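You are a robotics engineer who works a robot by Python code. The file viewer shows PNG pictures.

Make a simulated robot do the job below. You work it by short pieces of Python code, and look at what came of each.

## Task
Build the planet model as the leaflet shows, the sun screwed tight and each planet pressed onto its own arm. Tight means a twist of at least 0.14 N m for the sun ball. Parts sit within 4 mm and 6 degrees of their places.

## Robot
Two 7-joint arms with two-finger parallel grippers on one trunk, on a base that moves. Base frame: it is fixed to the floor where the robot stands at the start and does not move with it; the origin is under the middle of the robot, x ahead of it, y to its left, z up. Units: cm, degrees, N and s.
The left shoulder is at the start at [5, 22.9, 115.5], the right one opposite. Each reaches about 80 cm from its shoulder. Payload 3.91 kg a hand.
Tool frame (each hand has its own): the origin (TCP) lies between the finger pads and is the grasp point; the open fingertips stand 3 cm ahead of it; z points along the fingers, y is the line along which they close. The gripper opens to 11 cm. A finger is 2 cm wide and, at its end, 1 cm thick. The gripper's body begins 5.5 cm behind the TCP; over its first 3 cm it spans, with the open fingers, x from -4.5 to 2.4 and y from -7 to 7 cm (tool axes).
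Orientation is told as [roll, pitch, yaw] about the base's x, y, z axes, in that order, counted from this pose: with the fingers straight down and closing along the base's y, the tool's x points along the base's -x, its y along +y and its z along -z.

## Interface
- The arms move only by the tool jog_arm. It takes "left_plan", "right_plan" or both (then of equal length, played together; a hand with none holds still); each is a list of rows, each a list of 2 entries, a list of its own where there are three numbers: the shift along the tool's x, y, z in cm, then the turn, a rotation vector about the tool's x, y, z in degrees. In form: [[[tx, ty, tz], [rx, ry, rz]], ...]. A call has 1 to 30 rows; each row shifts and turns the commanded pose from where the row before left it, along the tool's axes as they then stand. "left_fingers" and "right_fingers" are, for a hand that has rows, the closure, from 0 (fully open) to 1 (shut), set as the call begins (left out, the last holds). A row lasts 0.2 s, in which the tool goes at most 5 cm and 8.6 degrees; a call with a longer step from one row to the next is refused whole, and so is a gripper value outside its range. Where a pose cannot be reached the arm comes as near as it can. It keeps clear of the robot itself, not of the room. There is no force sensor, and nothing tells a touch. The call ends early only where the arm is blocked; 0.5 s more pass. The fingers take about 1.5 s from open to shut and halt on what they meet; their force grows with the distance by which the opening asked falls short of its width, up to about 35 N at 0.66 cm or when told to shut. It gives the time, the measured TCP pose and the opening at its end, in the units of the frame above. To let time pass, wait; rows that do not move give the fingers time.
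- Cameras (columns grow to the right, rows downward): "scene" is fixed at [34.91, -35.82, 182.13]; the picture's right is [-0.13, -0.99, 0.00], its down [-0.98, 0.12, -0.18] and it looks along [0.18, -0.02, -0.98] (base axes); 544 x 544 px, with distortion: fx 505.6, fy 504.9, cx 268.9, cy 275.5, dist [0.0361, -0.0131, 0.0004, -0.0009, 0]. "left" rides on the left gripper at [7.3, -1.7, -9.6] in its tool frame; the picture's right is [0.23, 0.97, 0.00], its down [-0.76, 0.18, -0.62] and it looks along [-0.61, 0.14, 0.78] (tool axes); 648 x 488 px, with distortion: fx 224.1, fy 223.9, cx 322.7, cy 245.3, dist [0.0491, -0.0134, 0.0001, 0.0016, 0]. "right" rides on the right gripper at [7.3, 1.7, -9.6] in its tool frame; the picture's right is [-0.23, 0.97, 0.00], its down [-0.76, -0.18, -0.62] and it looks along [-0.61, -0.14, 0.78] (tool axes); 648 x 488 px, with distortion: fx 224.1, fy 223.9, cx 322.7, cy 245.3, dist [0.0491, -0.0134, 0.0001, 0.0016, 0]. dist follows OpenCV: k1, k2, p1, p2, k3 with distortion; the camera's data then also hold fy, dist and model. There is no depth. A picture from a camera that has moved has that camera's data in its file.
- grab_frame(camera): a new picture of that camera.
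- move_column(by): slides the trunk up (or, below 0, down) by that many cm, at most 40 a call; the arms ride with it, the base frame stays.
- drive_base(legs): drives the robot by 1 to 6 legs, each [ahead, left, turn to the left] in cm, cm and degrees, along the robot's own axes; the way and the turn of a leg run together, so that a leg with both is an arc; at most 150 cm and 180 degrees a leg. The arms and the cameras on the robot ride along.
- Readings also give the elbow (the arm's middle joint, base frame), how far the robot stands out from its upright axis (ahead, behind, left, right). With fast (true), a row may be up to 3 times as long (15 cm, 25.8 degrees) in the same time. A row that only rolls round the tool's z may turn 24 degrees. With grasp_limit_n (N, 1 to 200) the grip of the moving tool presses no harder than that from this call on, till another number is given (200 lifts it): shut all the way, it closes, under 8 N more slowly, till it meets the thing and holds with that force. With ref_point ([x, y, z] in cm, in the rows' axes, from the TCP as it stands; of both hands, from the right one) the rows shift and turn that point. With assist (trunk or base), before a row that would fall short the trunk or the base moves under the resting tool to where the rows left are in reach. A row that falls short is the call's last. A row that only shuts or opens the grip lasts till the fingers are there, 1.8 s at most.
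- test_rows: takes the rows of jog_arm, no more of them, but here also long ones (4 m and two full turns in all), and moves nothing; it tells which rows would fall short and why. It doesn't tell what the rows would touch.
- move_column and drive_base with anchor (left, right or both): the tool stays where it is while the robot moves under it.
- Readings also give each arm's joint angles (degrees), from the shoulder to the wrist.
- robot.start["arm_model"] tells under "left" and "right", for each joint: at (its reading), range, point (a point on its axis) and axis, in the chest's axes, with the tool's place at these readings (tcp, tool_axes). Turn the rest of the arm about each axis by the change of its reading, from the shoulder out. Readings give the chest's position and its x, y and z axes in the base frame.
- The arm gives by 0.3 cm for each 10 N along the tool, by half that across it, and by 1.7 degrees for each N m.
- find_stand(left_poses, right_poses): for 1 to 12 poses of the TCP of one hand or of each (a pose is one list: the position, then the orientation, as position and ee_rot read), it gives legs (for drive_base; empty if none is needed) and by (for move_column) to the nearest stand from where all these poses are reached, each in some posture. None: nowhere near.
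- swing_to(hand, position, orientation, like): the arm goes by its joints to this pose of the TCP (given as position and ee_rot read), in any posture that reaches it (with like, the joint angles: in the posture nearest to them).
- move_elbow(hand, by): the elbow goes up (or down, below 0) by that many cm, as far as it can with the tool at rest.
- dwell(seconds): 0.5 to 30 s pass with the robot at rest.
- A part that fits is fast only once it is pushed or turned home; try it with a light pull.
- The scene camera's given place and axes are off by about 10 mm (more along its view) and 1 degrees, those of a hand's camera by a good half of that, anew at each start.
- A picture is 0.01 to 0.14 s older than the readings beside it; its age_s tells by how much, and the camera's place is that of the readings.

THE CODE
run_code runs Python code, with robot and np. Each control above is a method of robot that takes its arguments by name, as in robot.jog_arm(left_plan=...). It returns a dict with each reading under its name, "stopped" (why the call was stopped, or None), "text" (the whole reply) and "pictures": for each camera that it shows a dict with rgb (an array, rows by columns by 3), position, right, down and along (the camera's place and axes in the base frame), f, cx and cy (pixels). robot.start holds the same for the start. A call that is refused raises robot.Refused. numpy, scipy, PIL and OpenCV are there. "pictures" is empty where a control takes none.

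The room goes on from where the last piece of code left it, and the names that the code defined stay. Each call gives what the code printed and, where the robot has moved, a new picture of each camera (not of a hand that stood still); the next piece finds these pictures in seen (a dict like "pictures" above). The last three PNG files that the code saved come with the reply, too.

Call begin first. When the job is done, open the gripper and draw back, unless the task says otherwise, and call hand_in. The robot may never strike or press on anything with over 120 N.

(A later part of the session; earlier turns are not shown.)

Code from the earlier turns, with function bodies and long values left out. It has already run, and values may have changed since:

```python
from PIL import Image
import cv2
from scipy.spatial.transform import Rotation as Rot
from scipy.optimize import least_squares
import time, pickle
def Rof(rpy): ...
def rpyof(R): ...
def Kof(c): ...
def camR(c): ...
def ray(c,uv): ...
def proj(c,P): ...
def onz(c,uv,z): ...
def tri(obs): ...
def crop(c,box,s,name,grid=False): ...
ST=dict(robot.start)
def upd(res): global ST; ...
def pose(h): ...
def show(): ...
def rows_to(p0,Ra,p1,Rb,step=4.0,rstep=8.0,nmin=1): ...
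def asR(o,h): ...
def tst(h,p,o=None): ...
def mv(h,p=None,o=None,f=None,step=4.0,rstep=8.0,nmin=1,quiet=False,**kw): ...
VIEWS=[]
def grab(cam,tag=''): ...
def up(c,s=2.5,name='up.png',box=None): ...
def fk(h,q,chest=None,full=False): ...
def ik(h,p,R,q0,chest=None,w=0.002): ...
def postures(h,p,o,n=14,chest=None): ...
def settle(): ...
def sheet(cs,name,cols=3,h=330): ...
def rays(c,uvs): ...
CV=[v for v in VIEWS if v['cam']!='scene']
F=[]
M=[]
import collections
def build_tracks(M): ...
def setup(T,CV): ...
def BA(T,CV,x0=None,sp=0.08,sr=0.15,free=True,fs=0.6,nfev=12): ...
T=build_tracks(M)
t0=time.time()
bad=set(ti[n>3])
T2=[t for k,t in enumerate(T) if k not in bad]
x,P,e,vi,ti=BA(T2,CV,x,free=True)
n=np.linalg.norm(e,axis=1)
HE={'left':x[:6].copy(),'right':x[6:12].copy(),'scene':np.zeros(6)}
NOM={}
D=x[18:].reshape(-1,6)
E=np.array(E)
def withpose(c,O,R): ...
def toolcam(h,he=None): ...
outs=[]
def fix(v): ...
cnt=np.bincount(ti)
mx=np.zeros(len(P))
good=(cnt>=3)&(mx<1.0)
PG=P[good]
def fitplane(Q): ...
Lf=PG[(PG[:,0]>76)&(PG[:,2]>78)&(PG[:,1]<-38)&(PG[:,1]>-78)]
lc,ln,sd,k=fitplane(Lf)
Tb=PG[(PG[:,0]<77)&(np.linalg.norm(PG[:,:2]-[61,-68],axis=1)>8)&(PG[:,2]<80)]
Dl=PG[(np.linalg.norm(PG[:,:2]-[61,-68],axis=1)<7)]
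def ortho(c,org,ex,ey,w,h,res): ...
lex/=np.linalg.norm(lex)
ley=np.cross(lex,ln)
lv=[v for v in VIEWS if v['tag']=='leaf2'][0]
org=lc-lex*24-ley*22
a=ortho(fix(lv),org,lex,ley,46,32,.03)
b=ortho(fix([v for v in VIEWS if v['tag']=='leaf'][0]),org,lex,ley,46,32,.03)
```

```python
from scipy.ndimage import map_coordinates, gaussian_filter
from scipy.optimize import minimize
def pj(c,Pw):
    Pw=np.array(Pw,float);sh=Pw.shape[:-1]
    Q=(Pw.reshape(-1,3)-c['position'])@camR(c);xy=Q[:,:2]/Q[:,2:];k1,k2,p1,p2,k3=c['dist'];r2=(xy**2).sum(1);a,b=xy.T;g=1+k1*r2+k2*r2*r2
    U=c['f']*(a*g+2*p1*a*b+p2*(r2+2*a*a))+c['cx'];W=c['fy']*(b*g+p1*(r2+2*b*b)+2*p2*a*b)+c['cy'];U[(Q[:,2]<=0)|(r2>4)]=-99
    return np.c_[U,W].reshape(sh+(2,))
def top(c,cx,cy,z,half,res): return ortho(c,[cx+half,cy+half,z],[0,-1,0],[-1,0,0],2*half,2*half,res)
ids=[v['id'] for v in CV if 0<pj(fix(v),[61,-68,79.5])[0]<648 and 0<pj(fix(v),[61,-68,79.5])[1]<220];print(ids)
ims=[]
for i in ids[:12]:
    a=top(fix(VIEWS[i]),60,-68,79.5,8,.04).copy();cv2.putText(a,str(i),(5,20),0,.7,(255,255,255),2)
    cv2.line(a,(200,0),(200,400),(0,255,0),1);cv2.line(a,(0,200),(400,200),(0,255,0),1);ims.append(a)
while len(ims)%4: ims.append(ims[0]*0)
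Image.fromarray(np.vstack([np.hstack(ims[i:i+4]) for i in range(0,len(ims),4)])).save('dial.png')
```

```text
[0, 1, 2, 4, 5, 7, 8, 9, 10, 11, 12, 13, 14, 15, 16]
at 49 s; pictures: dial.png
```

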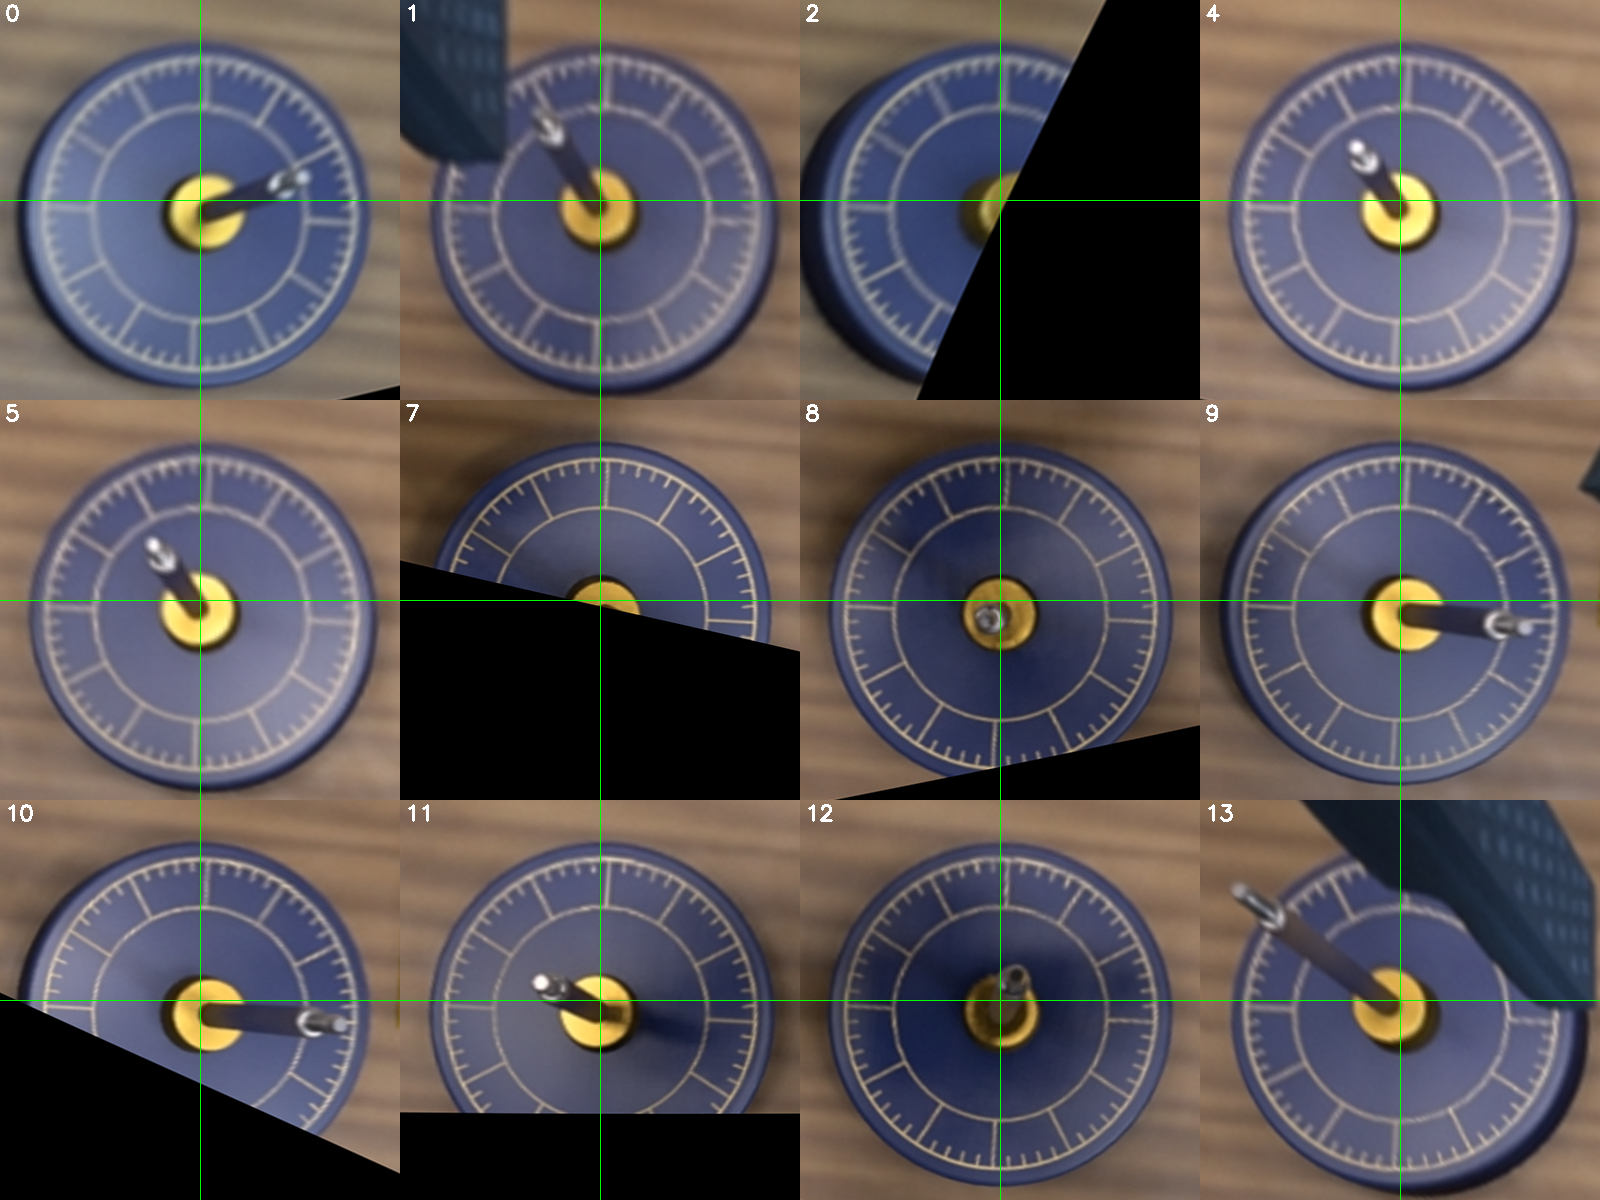

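```python
def dial_pts(cx,cy,z,r1,r2,a0):
    Pn=[];Nn=[]
    for a in np.radians(np.arange(0,360,30)+a0):
        for da in np.radians([7.5,12.5,17.5,22.5]):
            u=np.array([np.cos(a+da),np.sin(a+da),0])
            for r in(r1,r2): Pn.append([cx,cy,z]+u*r);Nn.append(u)
        u=np.array([np.cos(a),np.sin(a),0])
        for r in(4.7,5.1,5.5): Pn.append([cx,cy,z]+u*r);Nn.append([-u[1],u[0],0])
    return np.array(Pn),np.array(Nn)
def dial_meas(c,par,w=.3,mask=None):
    Pn,Nn=dial_pts(*par);t=np.linspace(-w,w,25);Tn=np.c_[-Nn[:,1],Nn[:,0],0*Nn[:,0]]
    g=gaussian_filter(c['rgb'][...,:2].astype(float).mean(2),.5);bl=c['rgb'][...,2].astype(float)-c['rgb'][...,0]
    prof=0
    for s_ in(-.08,0,.08):
        uv=pj(c,Pn[:,None]+t[None,:,None]*Nn[:,None]+s_*Tn[:,None]);prof=prof+map_coordinates(g,[uv[...,1],uv[...,0]],order=3,prefilter=True,mode='constant')/3
    B=map_coordinates(bl,[uv[...,1],uv[...,0]],order=1);H,W=g.shape
    ok=(uv[...,0].min(1)>3)&(uv[...,0].max(1)<W-4)&(uv[...,1].min(1)>3)&(uv[...,1].max(1)<H-4)&(B[:,0]>8)&(B[:,-1]>8)
    out=[]
    for i in np.where(ok)[0]:
        pr=prof[i];k=pr.argmax();base=max(pr[:3].mean(),pr[-3:].mean())
        if k<4 or k>20 or pr[k]-base<15: continue
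        wt=np.clip(pr-(base+.5*(pr[k]-base)),0,None);tt=(wt*t).sum()/wt.sum()
        out.append((i,pj(c,Pn[i]+tt*Nn[i])))
    return out
def dial_res(c,par,ms):
    Pn,Nn=dial_pts(*par);idx=[m[0] for m in ms];uv=np.array([m[1] for m in ms]);Tn=np.c_[-Nn[:,1],Nn[:,0],0*Nn[:,0]]
    a=pj(c,Pn[idx]);tg=pj(c,Pn[idx]+.05*Tn[idx])-a;tg/=np.linalg.norm(tg,axis=1)[:,None]
    return (uv-a)[:,0]*tg[:,1]-(uv-a)[:,1]*tg[:,0]
DP=np.array([59.45,-68.05,79.5,4.28,6.2,-2.7])
for it in range(2):
    MS={i:dial_meas(fix(VIEWS[i]),DP) for i in ids};MS={i:m for i,m in MS.items() if len(m)>15}
    r=least_squares(lambda p_:np.concatenate([dial_res(fix(VIEWS[i]),p_,m) for i,m in MS.items()]),DP,loss='soft_l1',f_scale=.3);DP=r.x
    print(DP,{i:(len(m),round(float(np.median(np.abs(dial_res(fix(VIEWS[i]),DP,m)))),2)) for i,m in MS.items()})
def side(c,P0,z0,z1,hw=2.5,res=.02,ticks=True):
    d=np.array([P0[0],P0[1],0])-np.array([*c['position'][:2],0]);d/=np.linalg.norm(d);ex=np.array([d[1],-d[0],0])
    a=ortho(c,np.array([P0[0],P0[1],z1])-ex*hw,ex,[0,0,-1],2*hw,z1-z0,res).copy()
    if ticks:
        for z in np.arange(np.ceil(z0*2)/2,z1,.5):
            Y=int(round((z1-z)/res));cv2.line(a,(0,Y),(12 if z%1==0 else 6,Y),(0,255,0),1)
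            if z%1==0: cv2.putText(a,'%d'%z,(14,Y+4),0,.45,(0,255,0),1)
        for u in np.arange(-np.floor(hw*2)/2,hw,.5):
            X=int(round((u+hw)/res));cv2.line(a,(X,0),(X,24 if u==0 else 8),(0,255,0),1);cv2.line(a,(X,a.shape[0]),(X,a.shape[0]-(24 if u==0 else 8)),(0,255,0),1)
    return a
Image.fromarray(np.hstack([side(fix(VIEWS[i]),DP,77,90,res=.015) for i in (9,10,13,15,16)])).save('side.png')
```

```text
[ 59.464 -68.005  79.442   4.267   6.187  -2.957] {0: (118, 0.11), 1: (104, 0.14), 2: (52, 0.15), 4: (115, 0.12), 5: (113, 0.12), 7: (52, 0.2), 8: (110, 0.1), 9: (118, 0.07), 10: (75, 0.12), 11: (85, 0.08), 12: (113, 0.09), 13: (91, 0.09), 14: (66, 0.17), 15: (119, 0.08), 16: (121, 0.11)}
[ 59.465 -68.004  79.44    4.267   6.186  -2.958] {0: (128, 0.11), 1: (110, 0.13), 2: (63, 0.16), 4: (121, 0.12), 5: (116, 0.12), 7: (51, 0.19), 8: (107, 0.1), 9: (120, 0.06), 10: (79, 0.12), 11: (87, 0.09), 12: (112, 0.09), 13: (92, 0.09), 14: (68, 0.17), 15: (122, 0.09), 16: (127, 0.12)}
at 49 s; pictures: side.png
```

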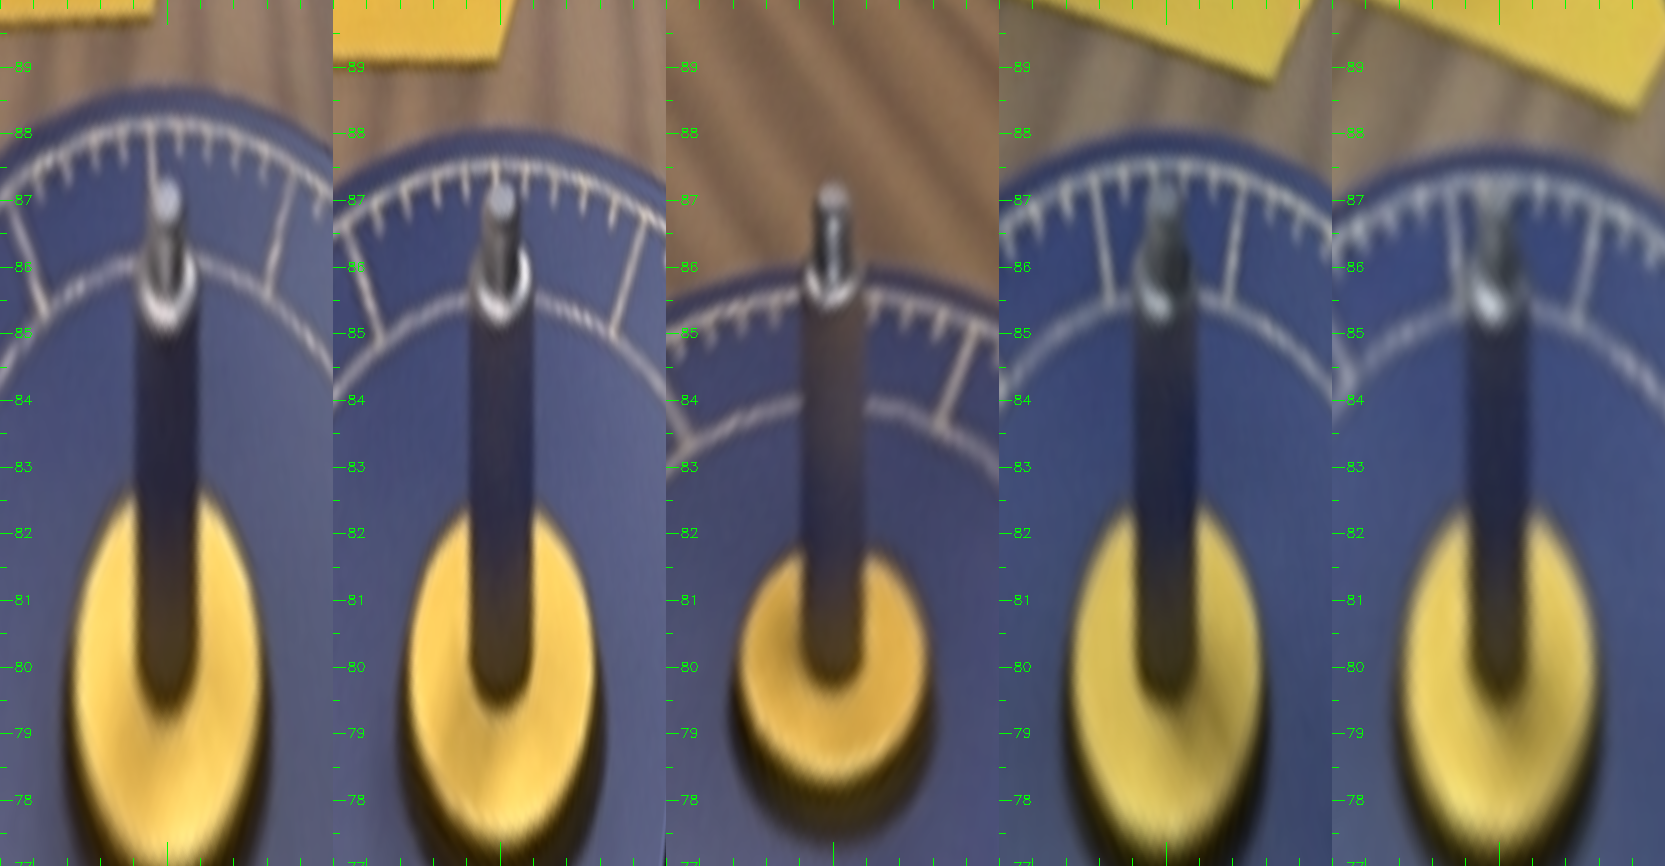

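```python
def topg(c,cx,cy,z,hx,hy,res,g=1,lab=''):
    a=ortho(c,[cx+hx,cy+hy,z],[0,-1,0],[-1,0,0],2*hy,2*hx,res).copy()
    for X in np.arange(np.ceil((cx-hx)/g)*g,cx+hx,g):
        r_=int(round((cx+hx-X)/res));cv2.line(a,(0,r_),(8,r_),(0,255,0),1);cv2.putText(a,'%g'%X,(10,r_+4),0,.38,(0,255,0),1)
    for Y in np.arange(np.ceil((cy-hy)/g)*g,cy+hy,g):
        c_=int(round((cy+hy-Y)/res));cv2.line(a,(c_,0),(c_,8),(0,255,0),1);cv2.putText(a,'%g'%Y,(c_-14,20),0,.38,(0,255,0),1)
    if lab: cv2.putText(a,str(lab),(40,a.shape[0]-8),0,.6,(255,255,255),2)
    return a
def save(ims,name,cols=None):
    cols=cols or len(ims);ims=list(ims);H=max(i.shape[0] for i in ims);W=max(i.shape[1] for i in ims)
    if cols<len(ims):
        ims=[np.pad(i,((0,H-i.shape[0]),(0,W-i.shape[1]),(0,0))) for i in ims]
        while len(ims)%cols: ims.append(ims[0]*0)
    else: ims=[np.pad(i,((0,H-i.shape[0]),(0,0),(0,0))) for i in ims]
    Image.fromarray(np.vstack([np.hstack(ims[i:i+cols]) for i in range(0,len(ims),cols)])).save(name)
def T3(obs): return tri([(fix(VIEWS[i]),uv) for i,uv in obs])
print('earth hub',T3([(14,(455,72)),(18,(1056-648,395-330)),(19,(1612-1296,459-330)),(20,(181,832-660))]))
print('mars hub',T3([(20,(368.3,190)),(21,(958-648,720-660))]))
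print('venus hub',T3([(20,(467.3,233.5)),(21,(1024-648,857-660)),(22,(563,106)),(19,(1813-1296,600-330))]))
print('merc hub',T3([(22,(292,227)),(15,(1190-648,258)),(17,(487,580-330)),(6,(603,153))]))
print('mars tip',T3([(21,(875-648,912-660)),(22,(388,209))]))
print('earth tip',T3([(17,(497,469-330)),(18,(969-648,530-330)),(15,(1164-648,163)),(22,(134,33))]))
print('venus tip',T3([(20,(507.5,164)),(21,(1099-648,772-660)),(19,(1899-1296,555-330))]))
save([topg(fix(VIEWS[i]),62,-38,79.4,9,4,.02,lab=i) for i in(14,18,19,20)],'a.png')
save([topg(fix(VIEWS[i]),65,-14,79.4,11,9,.03,lab=i) for i in(20,21,22)],'b.png')
```

```text
earth hub (array([ 55.852, -37.699,  79.323]), [0.01, 0.05, 0.11, 0.07])
mars hub (array([ 59.516, -19.268,  79.526]), [0.02, 0.02])
venus hub (array([66.189, -7.82 , 79.389]), [0.07, 0.03, 0.02, 0.05])
merc hub (array([ 88.452, -28.173,  79.436]), [0.21, 0.3, 0.3, 0.72])
mars tip (array([ 75.443, -19.606,  85.82 ]), [0.02, 0.02])
earth tip (array([ 68.273, -39.153,  84.442]), [0.03, 0.17, 0.14, 0.05])
venus tip (array([57.281, -8.959, 83.274]), [0.06, 0.04, 0.05])
at 49 s; pictures: a.png, b.png
```

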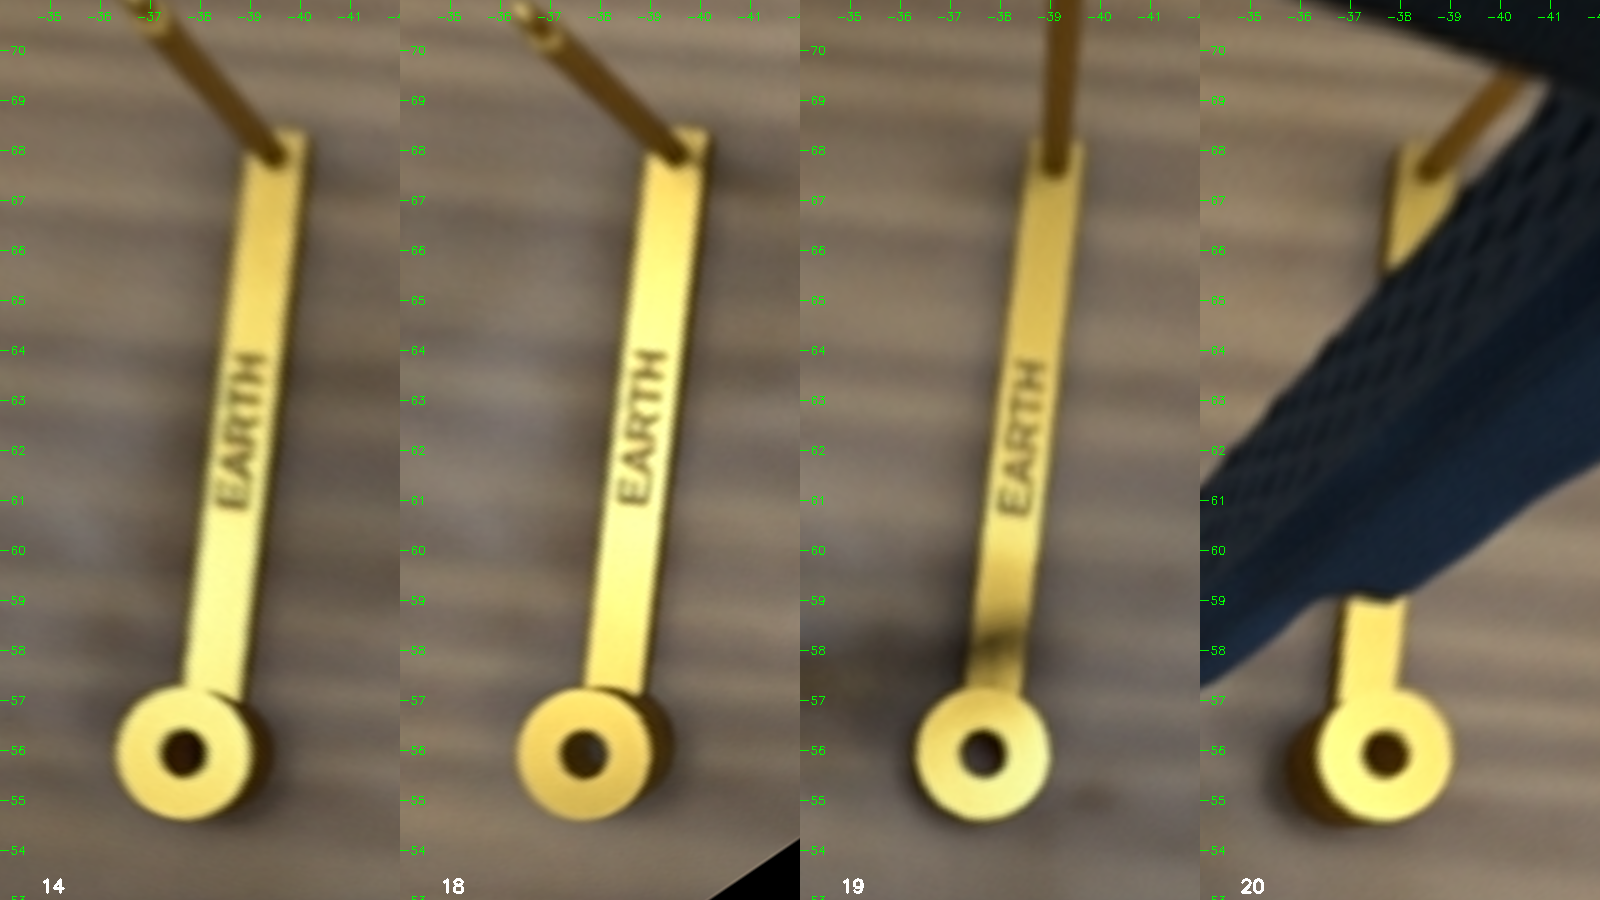

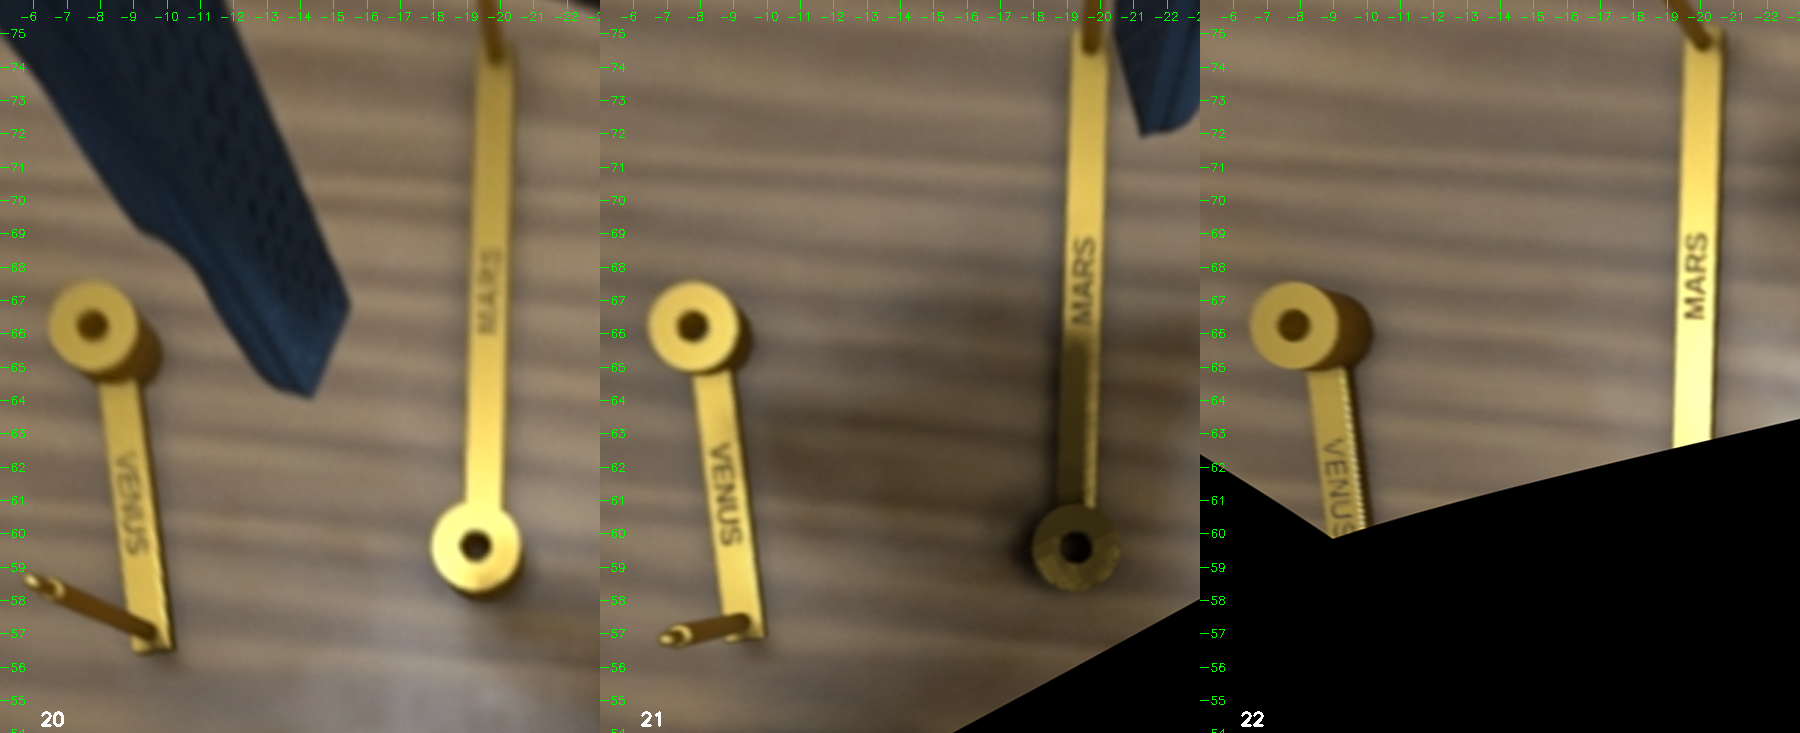

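```python
def zscan(pairs,cx,cy,hx,hy,zs):
    out=[]
    for z in zs:
        sc_=[]
        for i,j in pairs:
            g=[]
            for k in(i,j):
                a=ortho(fix(VIEWS[k]),[cx+hx,cy+hy,z],[0,-1,0],[-1,0,0],2*hy,2*hx,.05).astype(float);a=a[...,0]+a[...,1]-a[...,2];a=np.log(a+20);a=gaussian_filter(a,2)-gaussian_filter(a,12);g.append(a[10:-10,10:-10].ravel())
            sc_.append(np.corrcoef(*g)[0,1])
        out.append(sc_)
    out=np.array(out);return zs[out.argmax(0)],out.max(0)
zs=np.arange(77.2,79.2,.04)
print('card',zscan([(8,9),(11,13),(8,13),(9,13),(12,9),(11,9),(15,13)],60,-79,4,2.5,zs))
print('card2',zscan([(8,10),(11,10),(7,10),(11,14),(8,17)],72,-79,3,3,zs))
print('wood',zscan([(14,15),(14,17),(15,17),(17,9),(7,15),(7,10)],68,-52,4,4,zs))
print('wood2',zscan([(20,21),(20,22),(19,21),(18,20)],65,-26,3,3,zs))
save([side(fix(VIEWS[22]),[66.2,-7.82],76,82,res=.015),side(fix(VIEWS[6]),[88.45,-28.17],76,82,res=.015),side(fix(VIEWS[11]),[55.9,-37.7],76,82,res=.015),side(fix(VIEWS[19]),DP,75,83,hw=8,res=.025)],'a.png')
```

```text
card (array([78.16, 78.16, 78.2 , 78.2 , 78.08, 78.2 , 78.2 ]), array([0.846, 0.988, 0.988, 0.835, 0.863, 0.843, 0.995]))
card2 (array([78.2 , 78.24, 78.12, 78.2 , 78.2 ]), array([0.994, 0.991, 0.992, 0.997, 0.994]))
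wood (array([78.36, 78.08, 78.08, 78.04, 78.04, 77.2 ]), array([0.989, 0.98 , 0.982, 0.962, 0.873, 0.28 ]))
wood2 (array([78.04, 77.72, 78.48, 78.28]), array([0.985, 0.09 , 0.31 , 0.372]))
at 49 s; pictures: a.png
```

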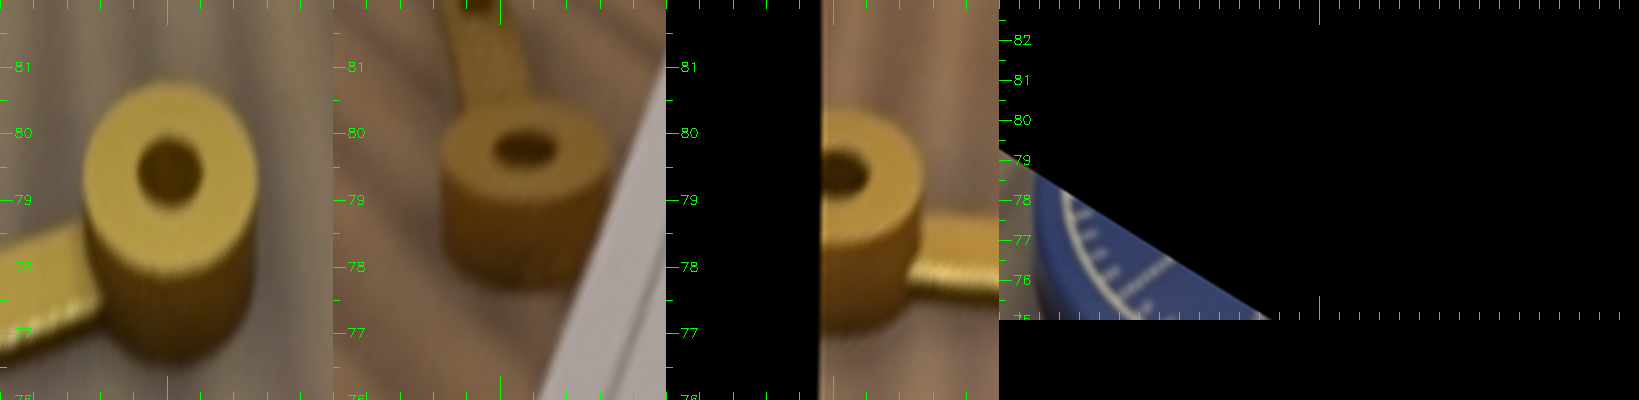

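```python
vi_,ti_,q_=setup(T2,CV);rr=np.linalg.norm(q_,axis=1);er=(e*q_).sum(1)/rr;k3=cnt[ti_]>=3
for a_ in np.arange(0,1.8,.2):
    k=(rr>a_)&(rr<a_+.2)&k3
    if k.any(): print(round(a_,1),k.sum(),np.median(er[k]).round(2),np.median(np.abs(er[k])).round(2))
ims=[]
for i in(11,15,8,14,4):
    c=fix(VIEWS[i]);uv=pj(c,[[55.9,-37.68,79.4],[59.5,-28,79.4]]);print(i,uv)
    a=c['rgb'].copy();a=cv2.resize(a[0:200,448:648],None,fx=2,fy=2,interpolation=cv2.INTER_CUBIC)
    for u in uv: cv2.circle(a,(int((u[0]-448+.5)*2),int((u[1]+.5)*2)),3,(0,255,0),1)
    ims.append(a)
save(ims,'a.png')
```

```text
0.0 256 -0.01 0.12
0.2 367 -0.02 0.12
0.4 256 -0.02 0.14
0.6 191 -0.04 0.17
0.8 230 0.03 0.21
1.0 209 0.01 0.31
1.2 172 0.07 0.39
1.4 28 0.12 0.28
1.6 3 -0.43 0.79
11 [[565.326   1.767]
 [601.229  40.753]]
15 [[529.586 -23.576]
 [649.685  -3.579]]
8 [[650.187 122.279]
 [690.663 178.653]]
14 [[455.233  72.826]
 [511.733 137.478]]
4 [[616.188 -11.691]
 [672.367   8.254]]
at 49 s; pictures: a.png
```

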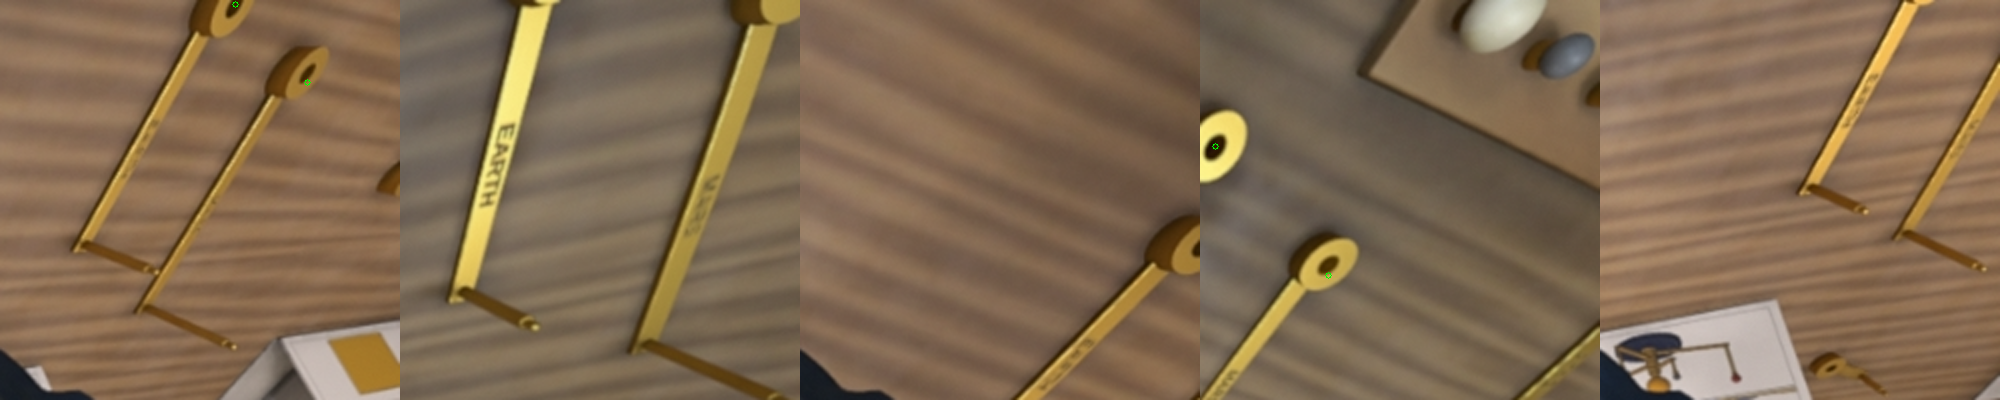

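```python
ZT=78.05
mv('left',[52,-13,98],[0,0,0]);mv('right',[46,-82,100],[0,0,0])
upd(robot.drive_base(legs=[[6,-6.5,0]]));show()
mv('left',[59.5,-19.3,92],[0,0,-1],f=0.55);settle();c=grab('left','mars');show()
sc=grab('scene')
save([topg(fix(c),66,-19.3,79.42,11,4,.02,lab=c['id'])],'a.png')
```

```text
left at [ 52.13 -12.92  97.64] [-0.3, -0.2, 0.1] err [ 0.13  0.08 -0.36] rot err 0.37 open 11.0
right at [ 45.93 -81.99  99.86] [0.1, 0.1, 0.0] err [-0.07  0.01 -0.14] rot err 0.14 open 11.02
left [58.08, -19.47, 97.71] [-0.3, 0.0, 0.0] open 11.0 q [90.3, 76.6, -88.8, 120.6, -89.0, 91.1, -135.5] elb [35.2, 0.19, 116.09]
right [51.95, -88.44, 99.96] [0.2, 0.1, 0.1] open 11.02 q [97.3, 89.5, -90.8, 129.6, -85.6, 94.9, -140.1] elb [27.68, -106.24, 116.16]
t 53.8 robot [20.92, -52.32, -0.3] chest [20.83, -52.35, 115.97]
left at [ 59.32 -19.33  91.94] [0.3, 0.3, -0.8] err [-0.18 -0.03 -0.06] rot err 0.47 open 5.74
left [59.32, -19.31, 91.93] [0.3, 0.2, -0.8] open 4.95 q [83.5, 74.1, -92.1, 117.1, -95.6, 83.6, -137.1] elb [36.08, -0.46, 114.81]
right [51.96, -88.45, 99.98] [0.2, 0.1, 0.1] open 11.02 q [97.3, 89.5, -90.8, 129.6, -85.6, 94.9, -140.1] elb [27.76, -106.04, 115.91]
t 55.1 robot [20.95, -52.35, -0.3] chest [20.85, -52.35, 115.98]
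at 55 s; pictures: scene, right, left, a.png
```

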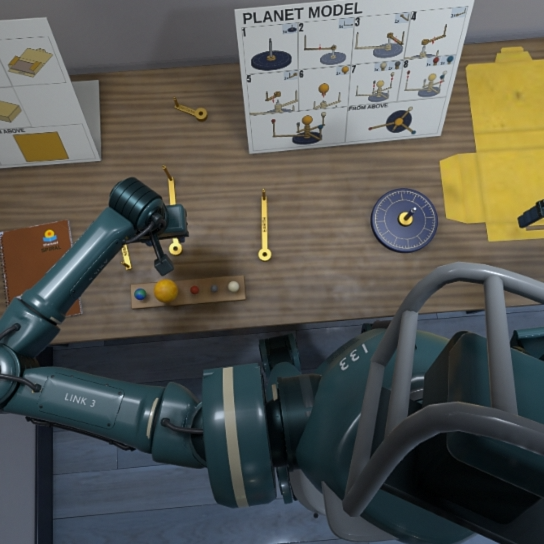

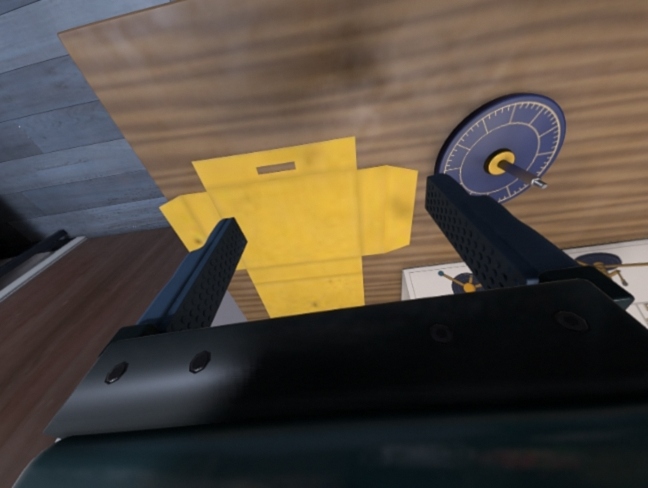

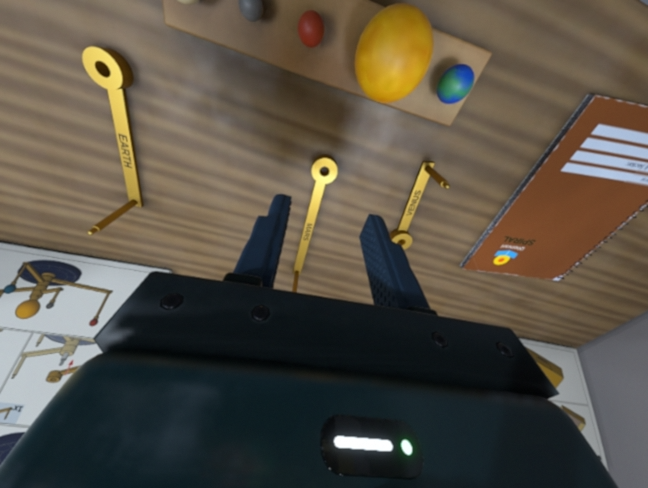

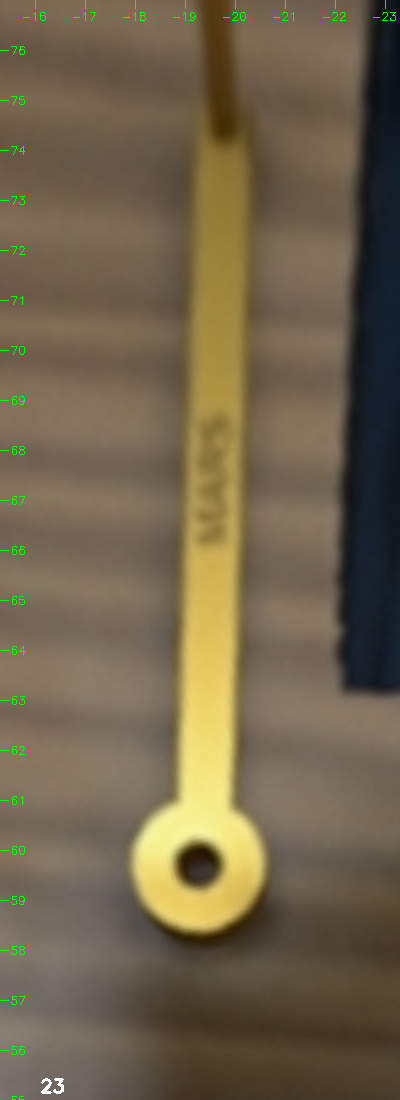

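```python
def circ_edges(c,C,r,w,sign,chan=(1,1,-1),angs=None,Rm=np.eye(3),thr=12):
    angs=np.arange(0,360,6) if angs is None else np.array(angs);u=np.c_[np.cos(np.radians(angs)),np.sin(np.radians(angs)),0*angs]@Rm.T
    t=np.linspace(-w,w,41);g=c['rgb'].astype(float)@np.array(chan,float)
    uv=pj(c,np.array(C)+(r+t)[None,:,None]*u[:,None]);pr=map_coordinates(g,[uv[...,1],uv[...,0]],order=3,mode='nearest')
    d=np.gradient(pr,axis=1)*sign;out=[]
    for i in range(len(angs)):
        k=d[i].argmax()
        if k<2 or k>38 or d[i].clip(0).sum()<thr: continue
        wt=np.clip(d[i]-.6*d[i][k],0,None);tt=(wt*t).sum()/wt.sum();out.append(pj(c,np.array(C)+(r+tt)*u[i]))
    return np.array(out)
def fitcirc(c,uv,C,Rm=np.eye(3),r0=None):
    d=rays(c,uv)@Rm;o=(c['position']-C)@Rm;Pp=(o+d*(-o[2]/d[:,2])[:,None])[:,:2]
    f=lambda p_:np.linalg.norm(Pp-p_[:2],axis=1)-(p_[2] if r0 is None else r0)
    r=least_squares(f,[0,0,np.linalg.norm(Pp,axis=1).mean()],loss='cauchy',f_scale=.02)
    return np.array(C)+Rm@[r.x[0],r.x[1],0],r.x[2],np.median(np.abs(r.fun)),len(uv)
def hole(c,C,Rm=np.eye(3),quiet=False):
    C=np.array(C,float)
    for w in(.4,.25,.15):
        uv=circ_edges(c,C,.49,w,1,(1,1,0),Rm=Rm);C,r,sd,n_=fitcirc(c,uv,C,Rm)
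    if not quiet: print('hole',C,'r %.3f sd %.3f n %d'%(r,sd,n_))
    return C,r
def tcam(v): 
    d=toolcam(v['cam']);d['rgb']=v['rgb'];return d
def vpose(v):
    c=fix(v);tc=toolcam(v['cam']);R=camR(c)@camR(tc).T;return c['position']-R@tc['position'],R
for i in(20,23): hole(fix(VIEWS[i]),[59.65,-19.28,79.42])
mv('left',[59.7,-19.28,84],[0,0,-1],step=2.5);settle();c=grab('left','mars')
C,_=hole(fix(c),[59.7,-19.28,79.42]);p_,R_=vpose(c);print('tcp',p_,rpyof(R_),'hub in tool',R_.T@(C-p_))
save([topg(fix(c),61,-19.3,79.42,5,5,.0125,lab=c['id'])],'a.png')
```

```text
hole [ 59.623 -19.263  79.42 ] r 0.459 sd 0.006 n 60
hole [ 59.705 -19.267  79.42 ] r 0.460 sd 0.003 n 60
left at [ 59.85 -19.16  84.11] [0.0, 0.1, -1.1] err [0.15 0.12 0.11] rot err 0.14 open 4.95
hole [ 59.628 -19.212  79.42 ] r 0.488 sd 0.004 n 60
tcp [ 59.842 -19.175  84.147] [ 0.024 -0.063 -1.117] hub in tool [ 0.218 -0.043  4.727]
at 57 s; pictures: scene, left, a.png
```

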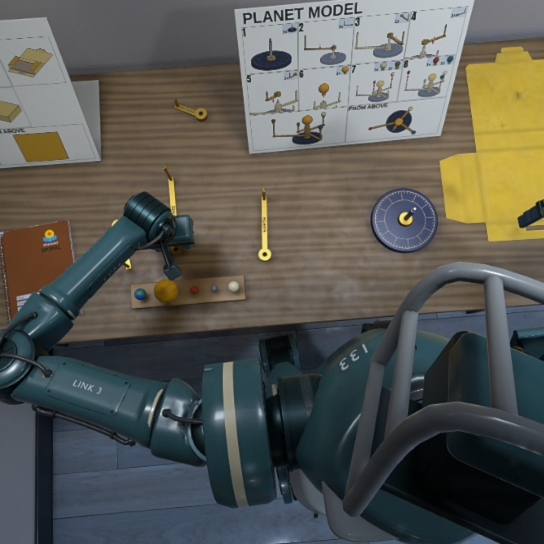

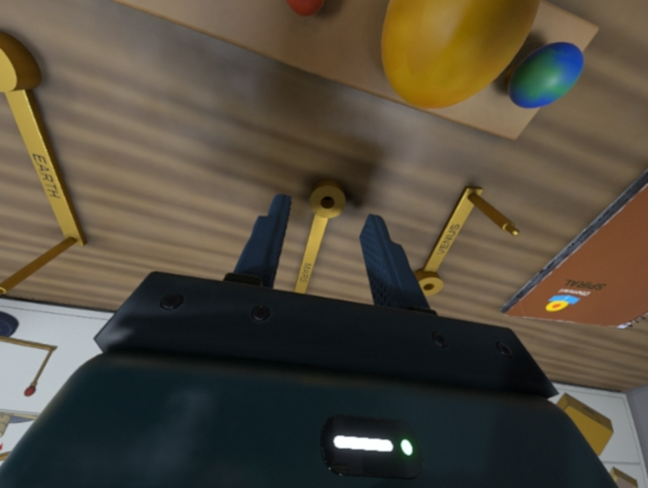

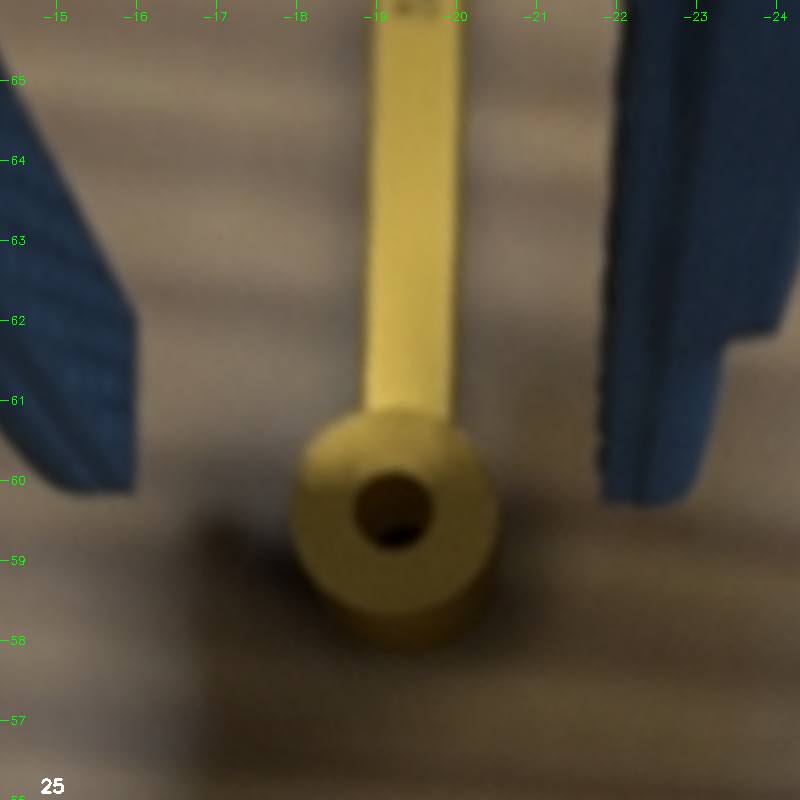

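```python
def rel(h,d=(0,0,0),rv=(0,0,0),n=1,f=None,rest=True,**kw):
    p0,Ra=pose(h);Rb=Rot.from_rotvec(rv,degrees=True).as_matrix()@Ra
    rows=rows_to(p0,Ra,p0+np.array(d,float),Rb,nmin=n);a={h+'_plan':rows}
    if f is not None: a[h+'_fingers']=f
    res=upd(robot.jog_arm(**a,**kw))
    if rest: settle()
    print(h,'moved',pose(h)[0]-p0,'->',ST[h+'_position'],ST[h+'_ee_rot'],'open',ST[h+'_opening']);return res
def grip(h,f,n=1,**kw):
    res=upd(robot.jog_arm(**{h+'_plan':[[[0,0,0],[0,0,0]]]*n,h+'_fingers':f},**kw));settle();print(h,'opening',ST[h+'_opening'],ST[h+'_position'],ST[h+'_ee_rot']);return res
rel('left',np.array([59.63,-19.22,81.27])-p_,n=5,f=0.64)
c=grab('left','mars');C,_=hole(fix(c),C);p_,R_=vpose(c);print('tcp',p_,rpyof(R_),'hub in tool',R_.T@(C-p_))
crop(c,(244,150,404,300),6,'a.png');
```

```text
left moved [-0.2  -0.22 -2.9 ] -> [59.64, -19.4, 81.24] [-0.1, 0.0, -1.2] open 3.94
hole [ 59.69  -19.304  79.42 ] r 0.499 sd 0.004 n 60
tcp [ 59.595 -19.335  81.266] [-0.104 -0.111 -1.169] hub in tool [-0.09   0.036  1.846]
at 59 s; pictures: scene, left, a.png
```

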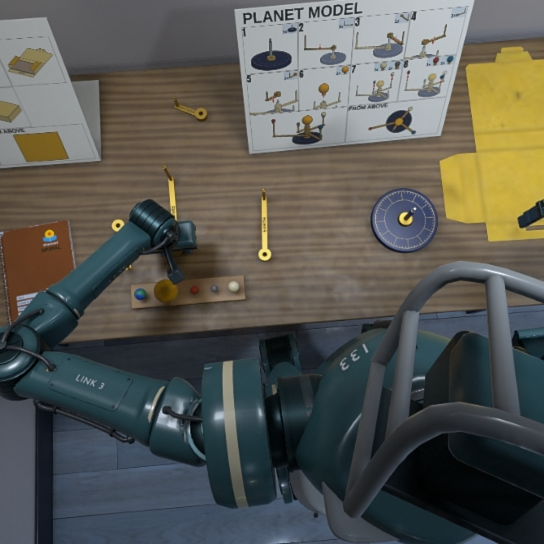

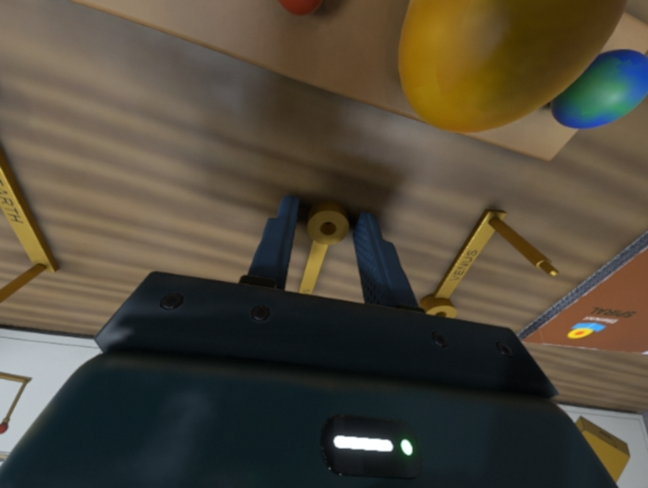

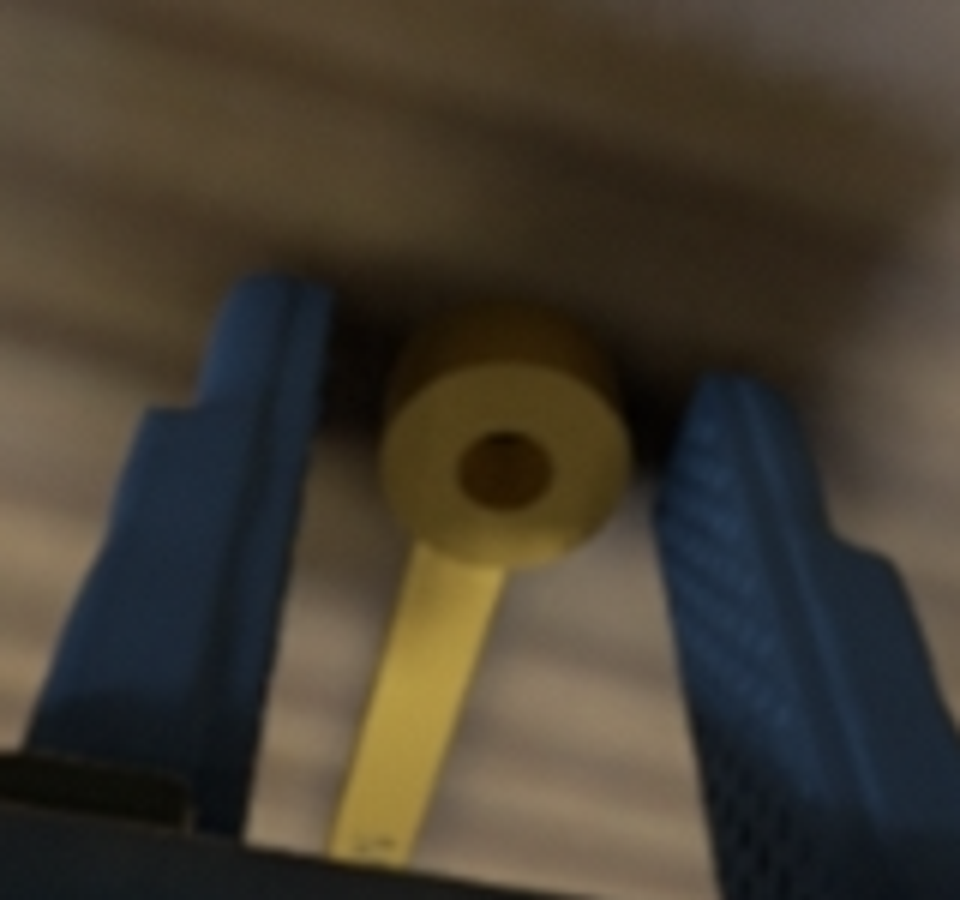

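```python
grip('left',1.0,grasp_limit_n=30)
c0=grab('left','mars_g');Ct,_=hole(tcam(c0),[-.09,.03,1.846])
rel('left',[0,0,3],n=5);c1=grab('left','mars_l');Ct1,_=hole(tcam(c1),Ct)
def tooltop(v,z,cx=0,hx=5,hy=3,res=.0125):
    a=ortho(tcam(v),[cx-hx,hy,z],[0,-1,0],[1,0,0],2*hy,2*hx,res).copy();a=np.clip((a/255.)**.7*255,0,255).astype(np.uint8)
    X=int(round(hy/res));Y=int(round((hx-cx)/res));cv2.line(a,(X,0),(X,a.shape[0]),(0,255,0),1);cv2.line(a,(0,Y),(a.shape[1],Y),(0,255,0),1);return a
save([tooltop(c0,1.846,cx=-3),tooltop(c1,1.846,cx=-3)],'a.png')
```

```text
left opening 2.39 [59.64, -19.4, 81.25] [-0.1, 0.0, -1.2]
hole [-0.082 -0.02   1.846] r 0.499 sd 0.005 n 60
left moved [0.   0.1  3.05] -> [59.64, -19.3, 84.3] [-0.1, 0.1, -1.2] open 2.39
hole [-0.087 -0.02   1.846] r 0.491 sd 0.008 n 58
at 62 s; pictures: scene, left, a.png
```

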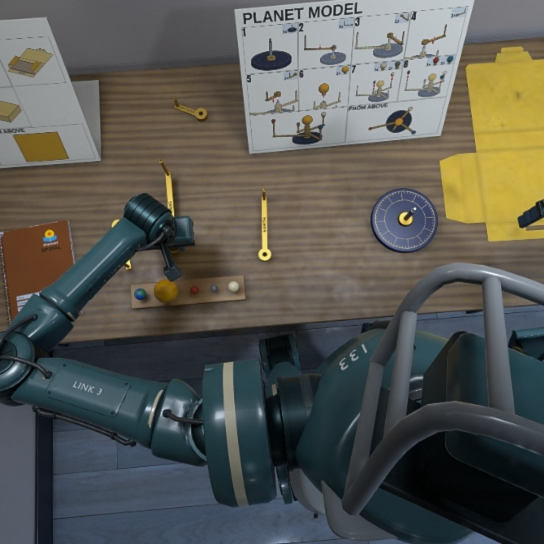

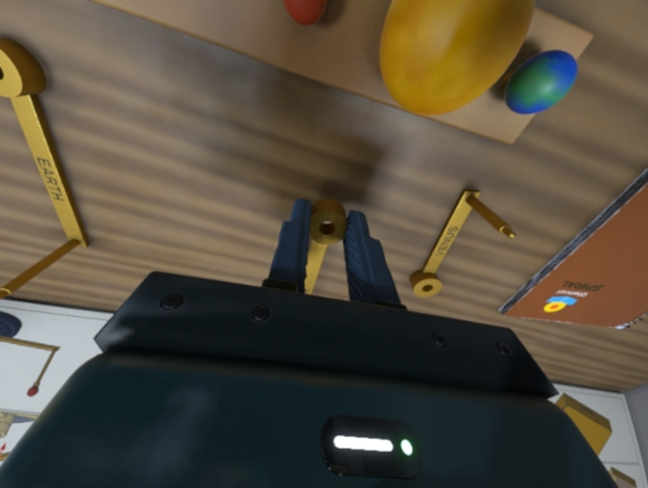

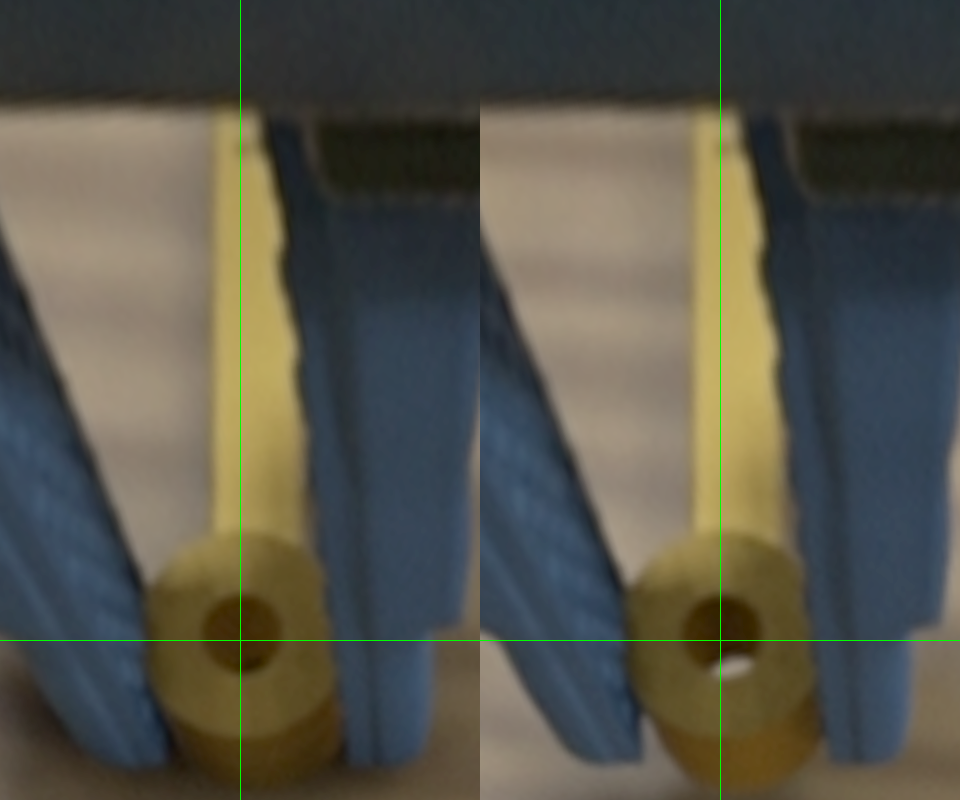

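```python
HT=Ct1.copy()
mv('left',[59.6,-19.3,97],[0,0,-1])
print(tst('left',[59.5,-68,95],[0,0,97]))
print(tst('right',[55,-88,88],[0,-38,25]))
for z in (95,83.3):
    print(ik('left',np.array([59.5,-68,z]),Rof([0,0,97]),np.array(ST['left_joint angles'])+[0,-40,0,0,0,0,97]))
print(ik('right',np.array([55,-88,88]),Rof([0,-38,25]),np.array(ST['right_joint angles'])))
```

```text
left at [ 59.68 -19.11  96.94] [-0.1, 0.1, -1.2] err [ 0.08  0.19 -0.06] rot err 0.24 open 2.39
every row is in reach
every row is in reach
(array([ 93.165, -12.444, -96.35 ,  74.354, -85.111,  84.061,   3.678]), np.float64(0.007222846539257774), np.float64(10.555819634237812))
(array([  75.174,  -13.45 ,  -98.153,   68.476, -101.871,   80.543,    1.246]), np.float64(0.0074965033045170095), np.float64(9.549545594234674))
(array([  45.384,  102.182,  -80.533,  131.85 , -124.649,   22.227, -156.375]), np.float64(0.005749024307399619), np.float64(12.150388913830795))
at 64 s; pictures: scene, left
```

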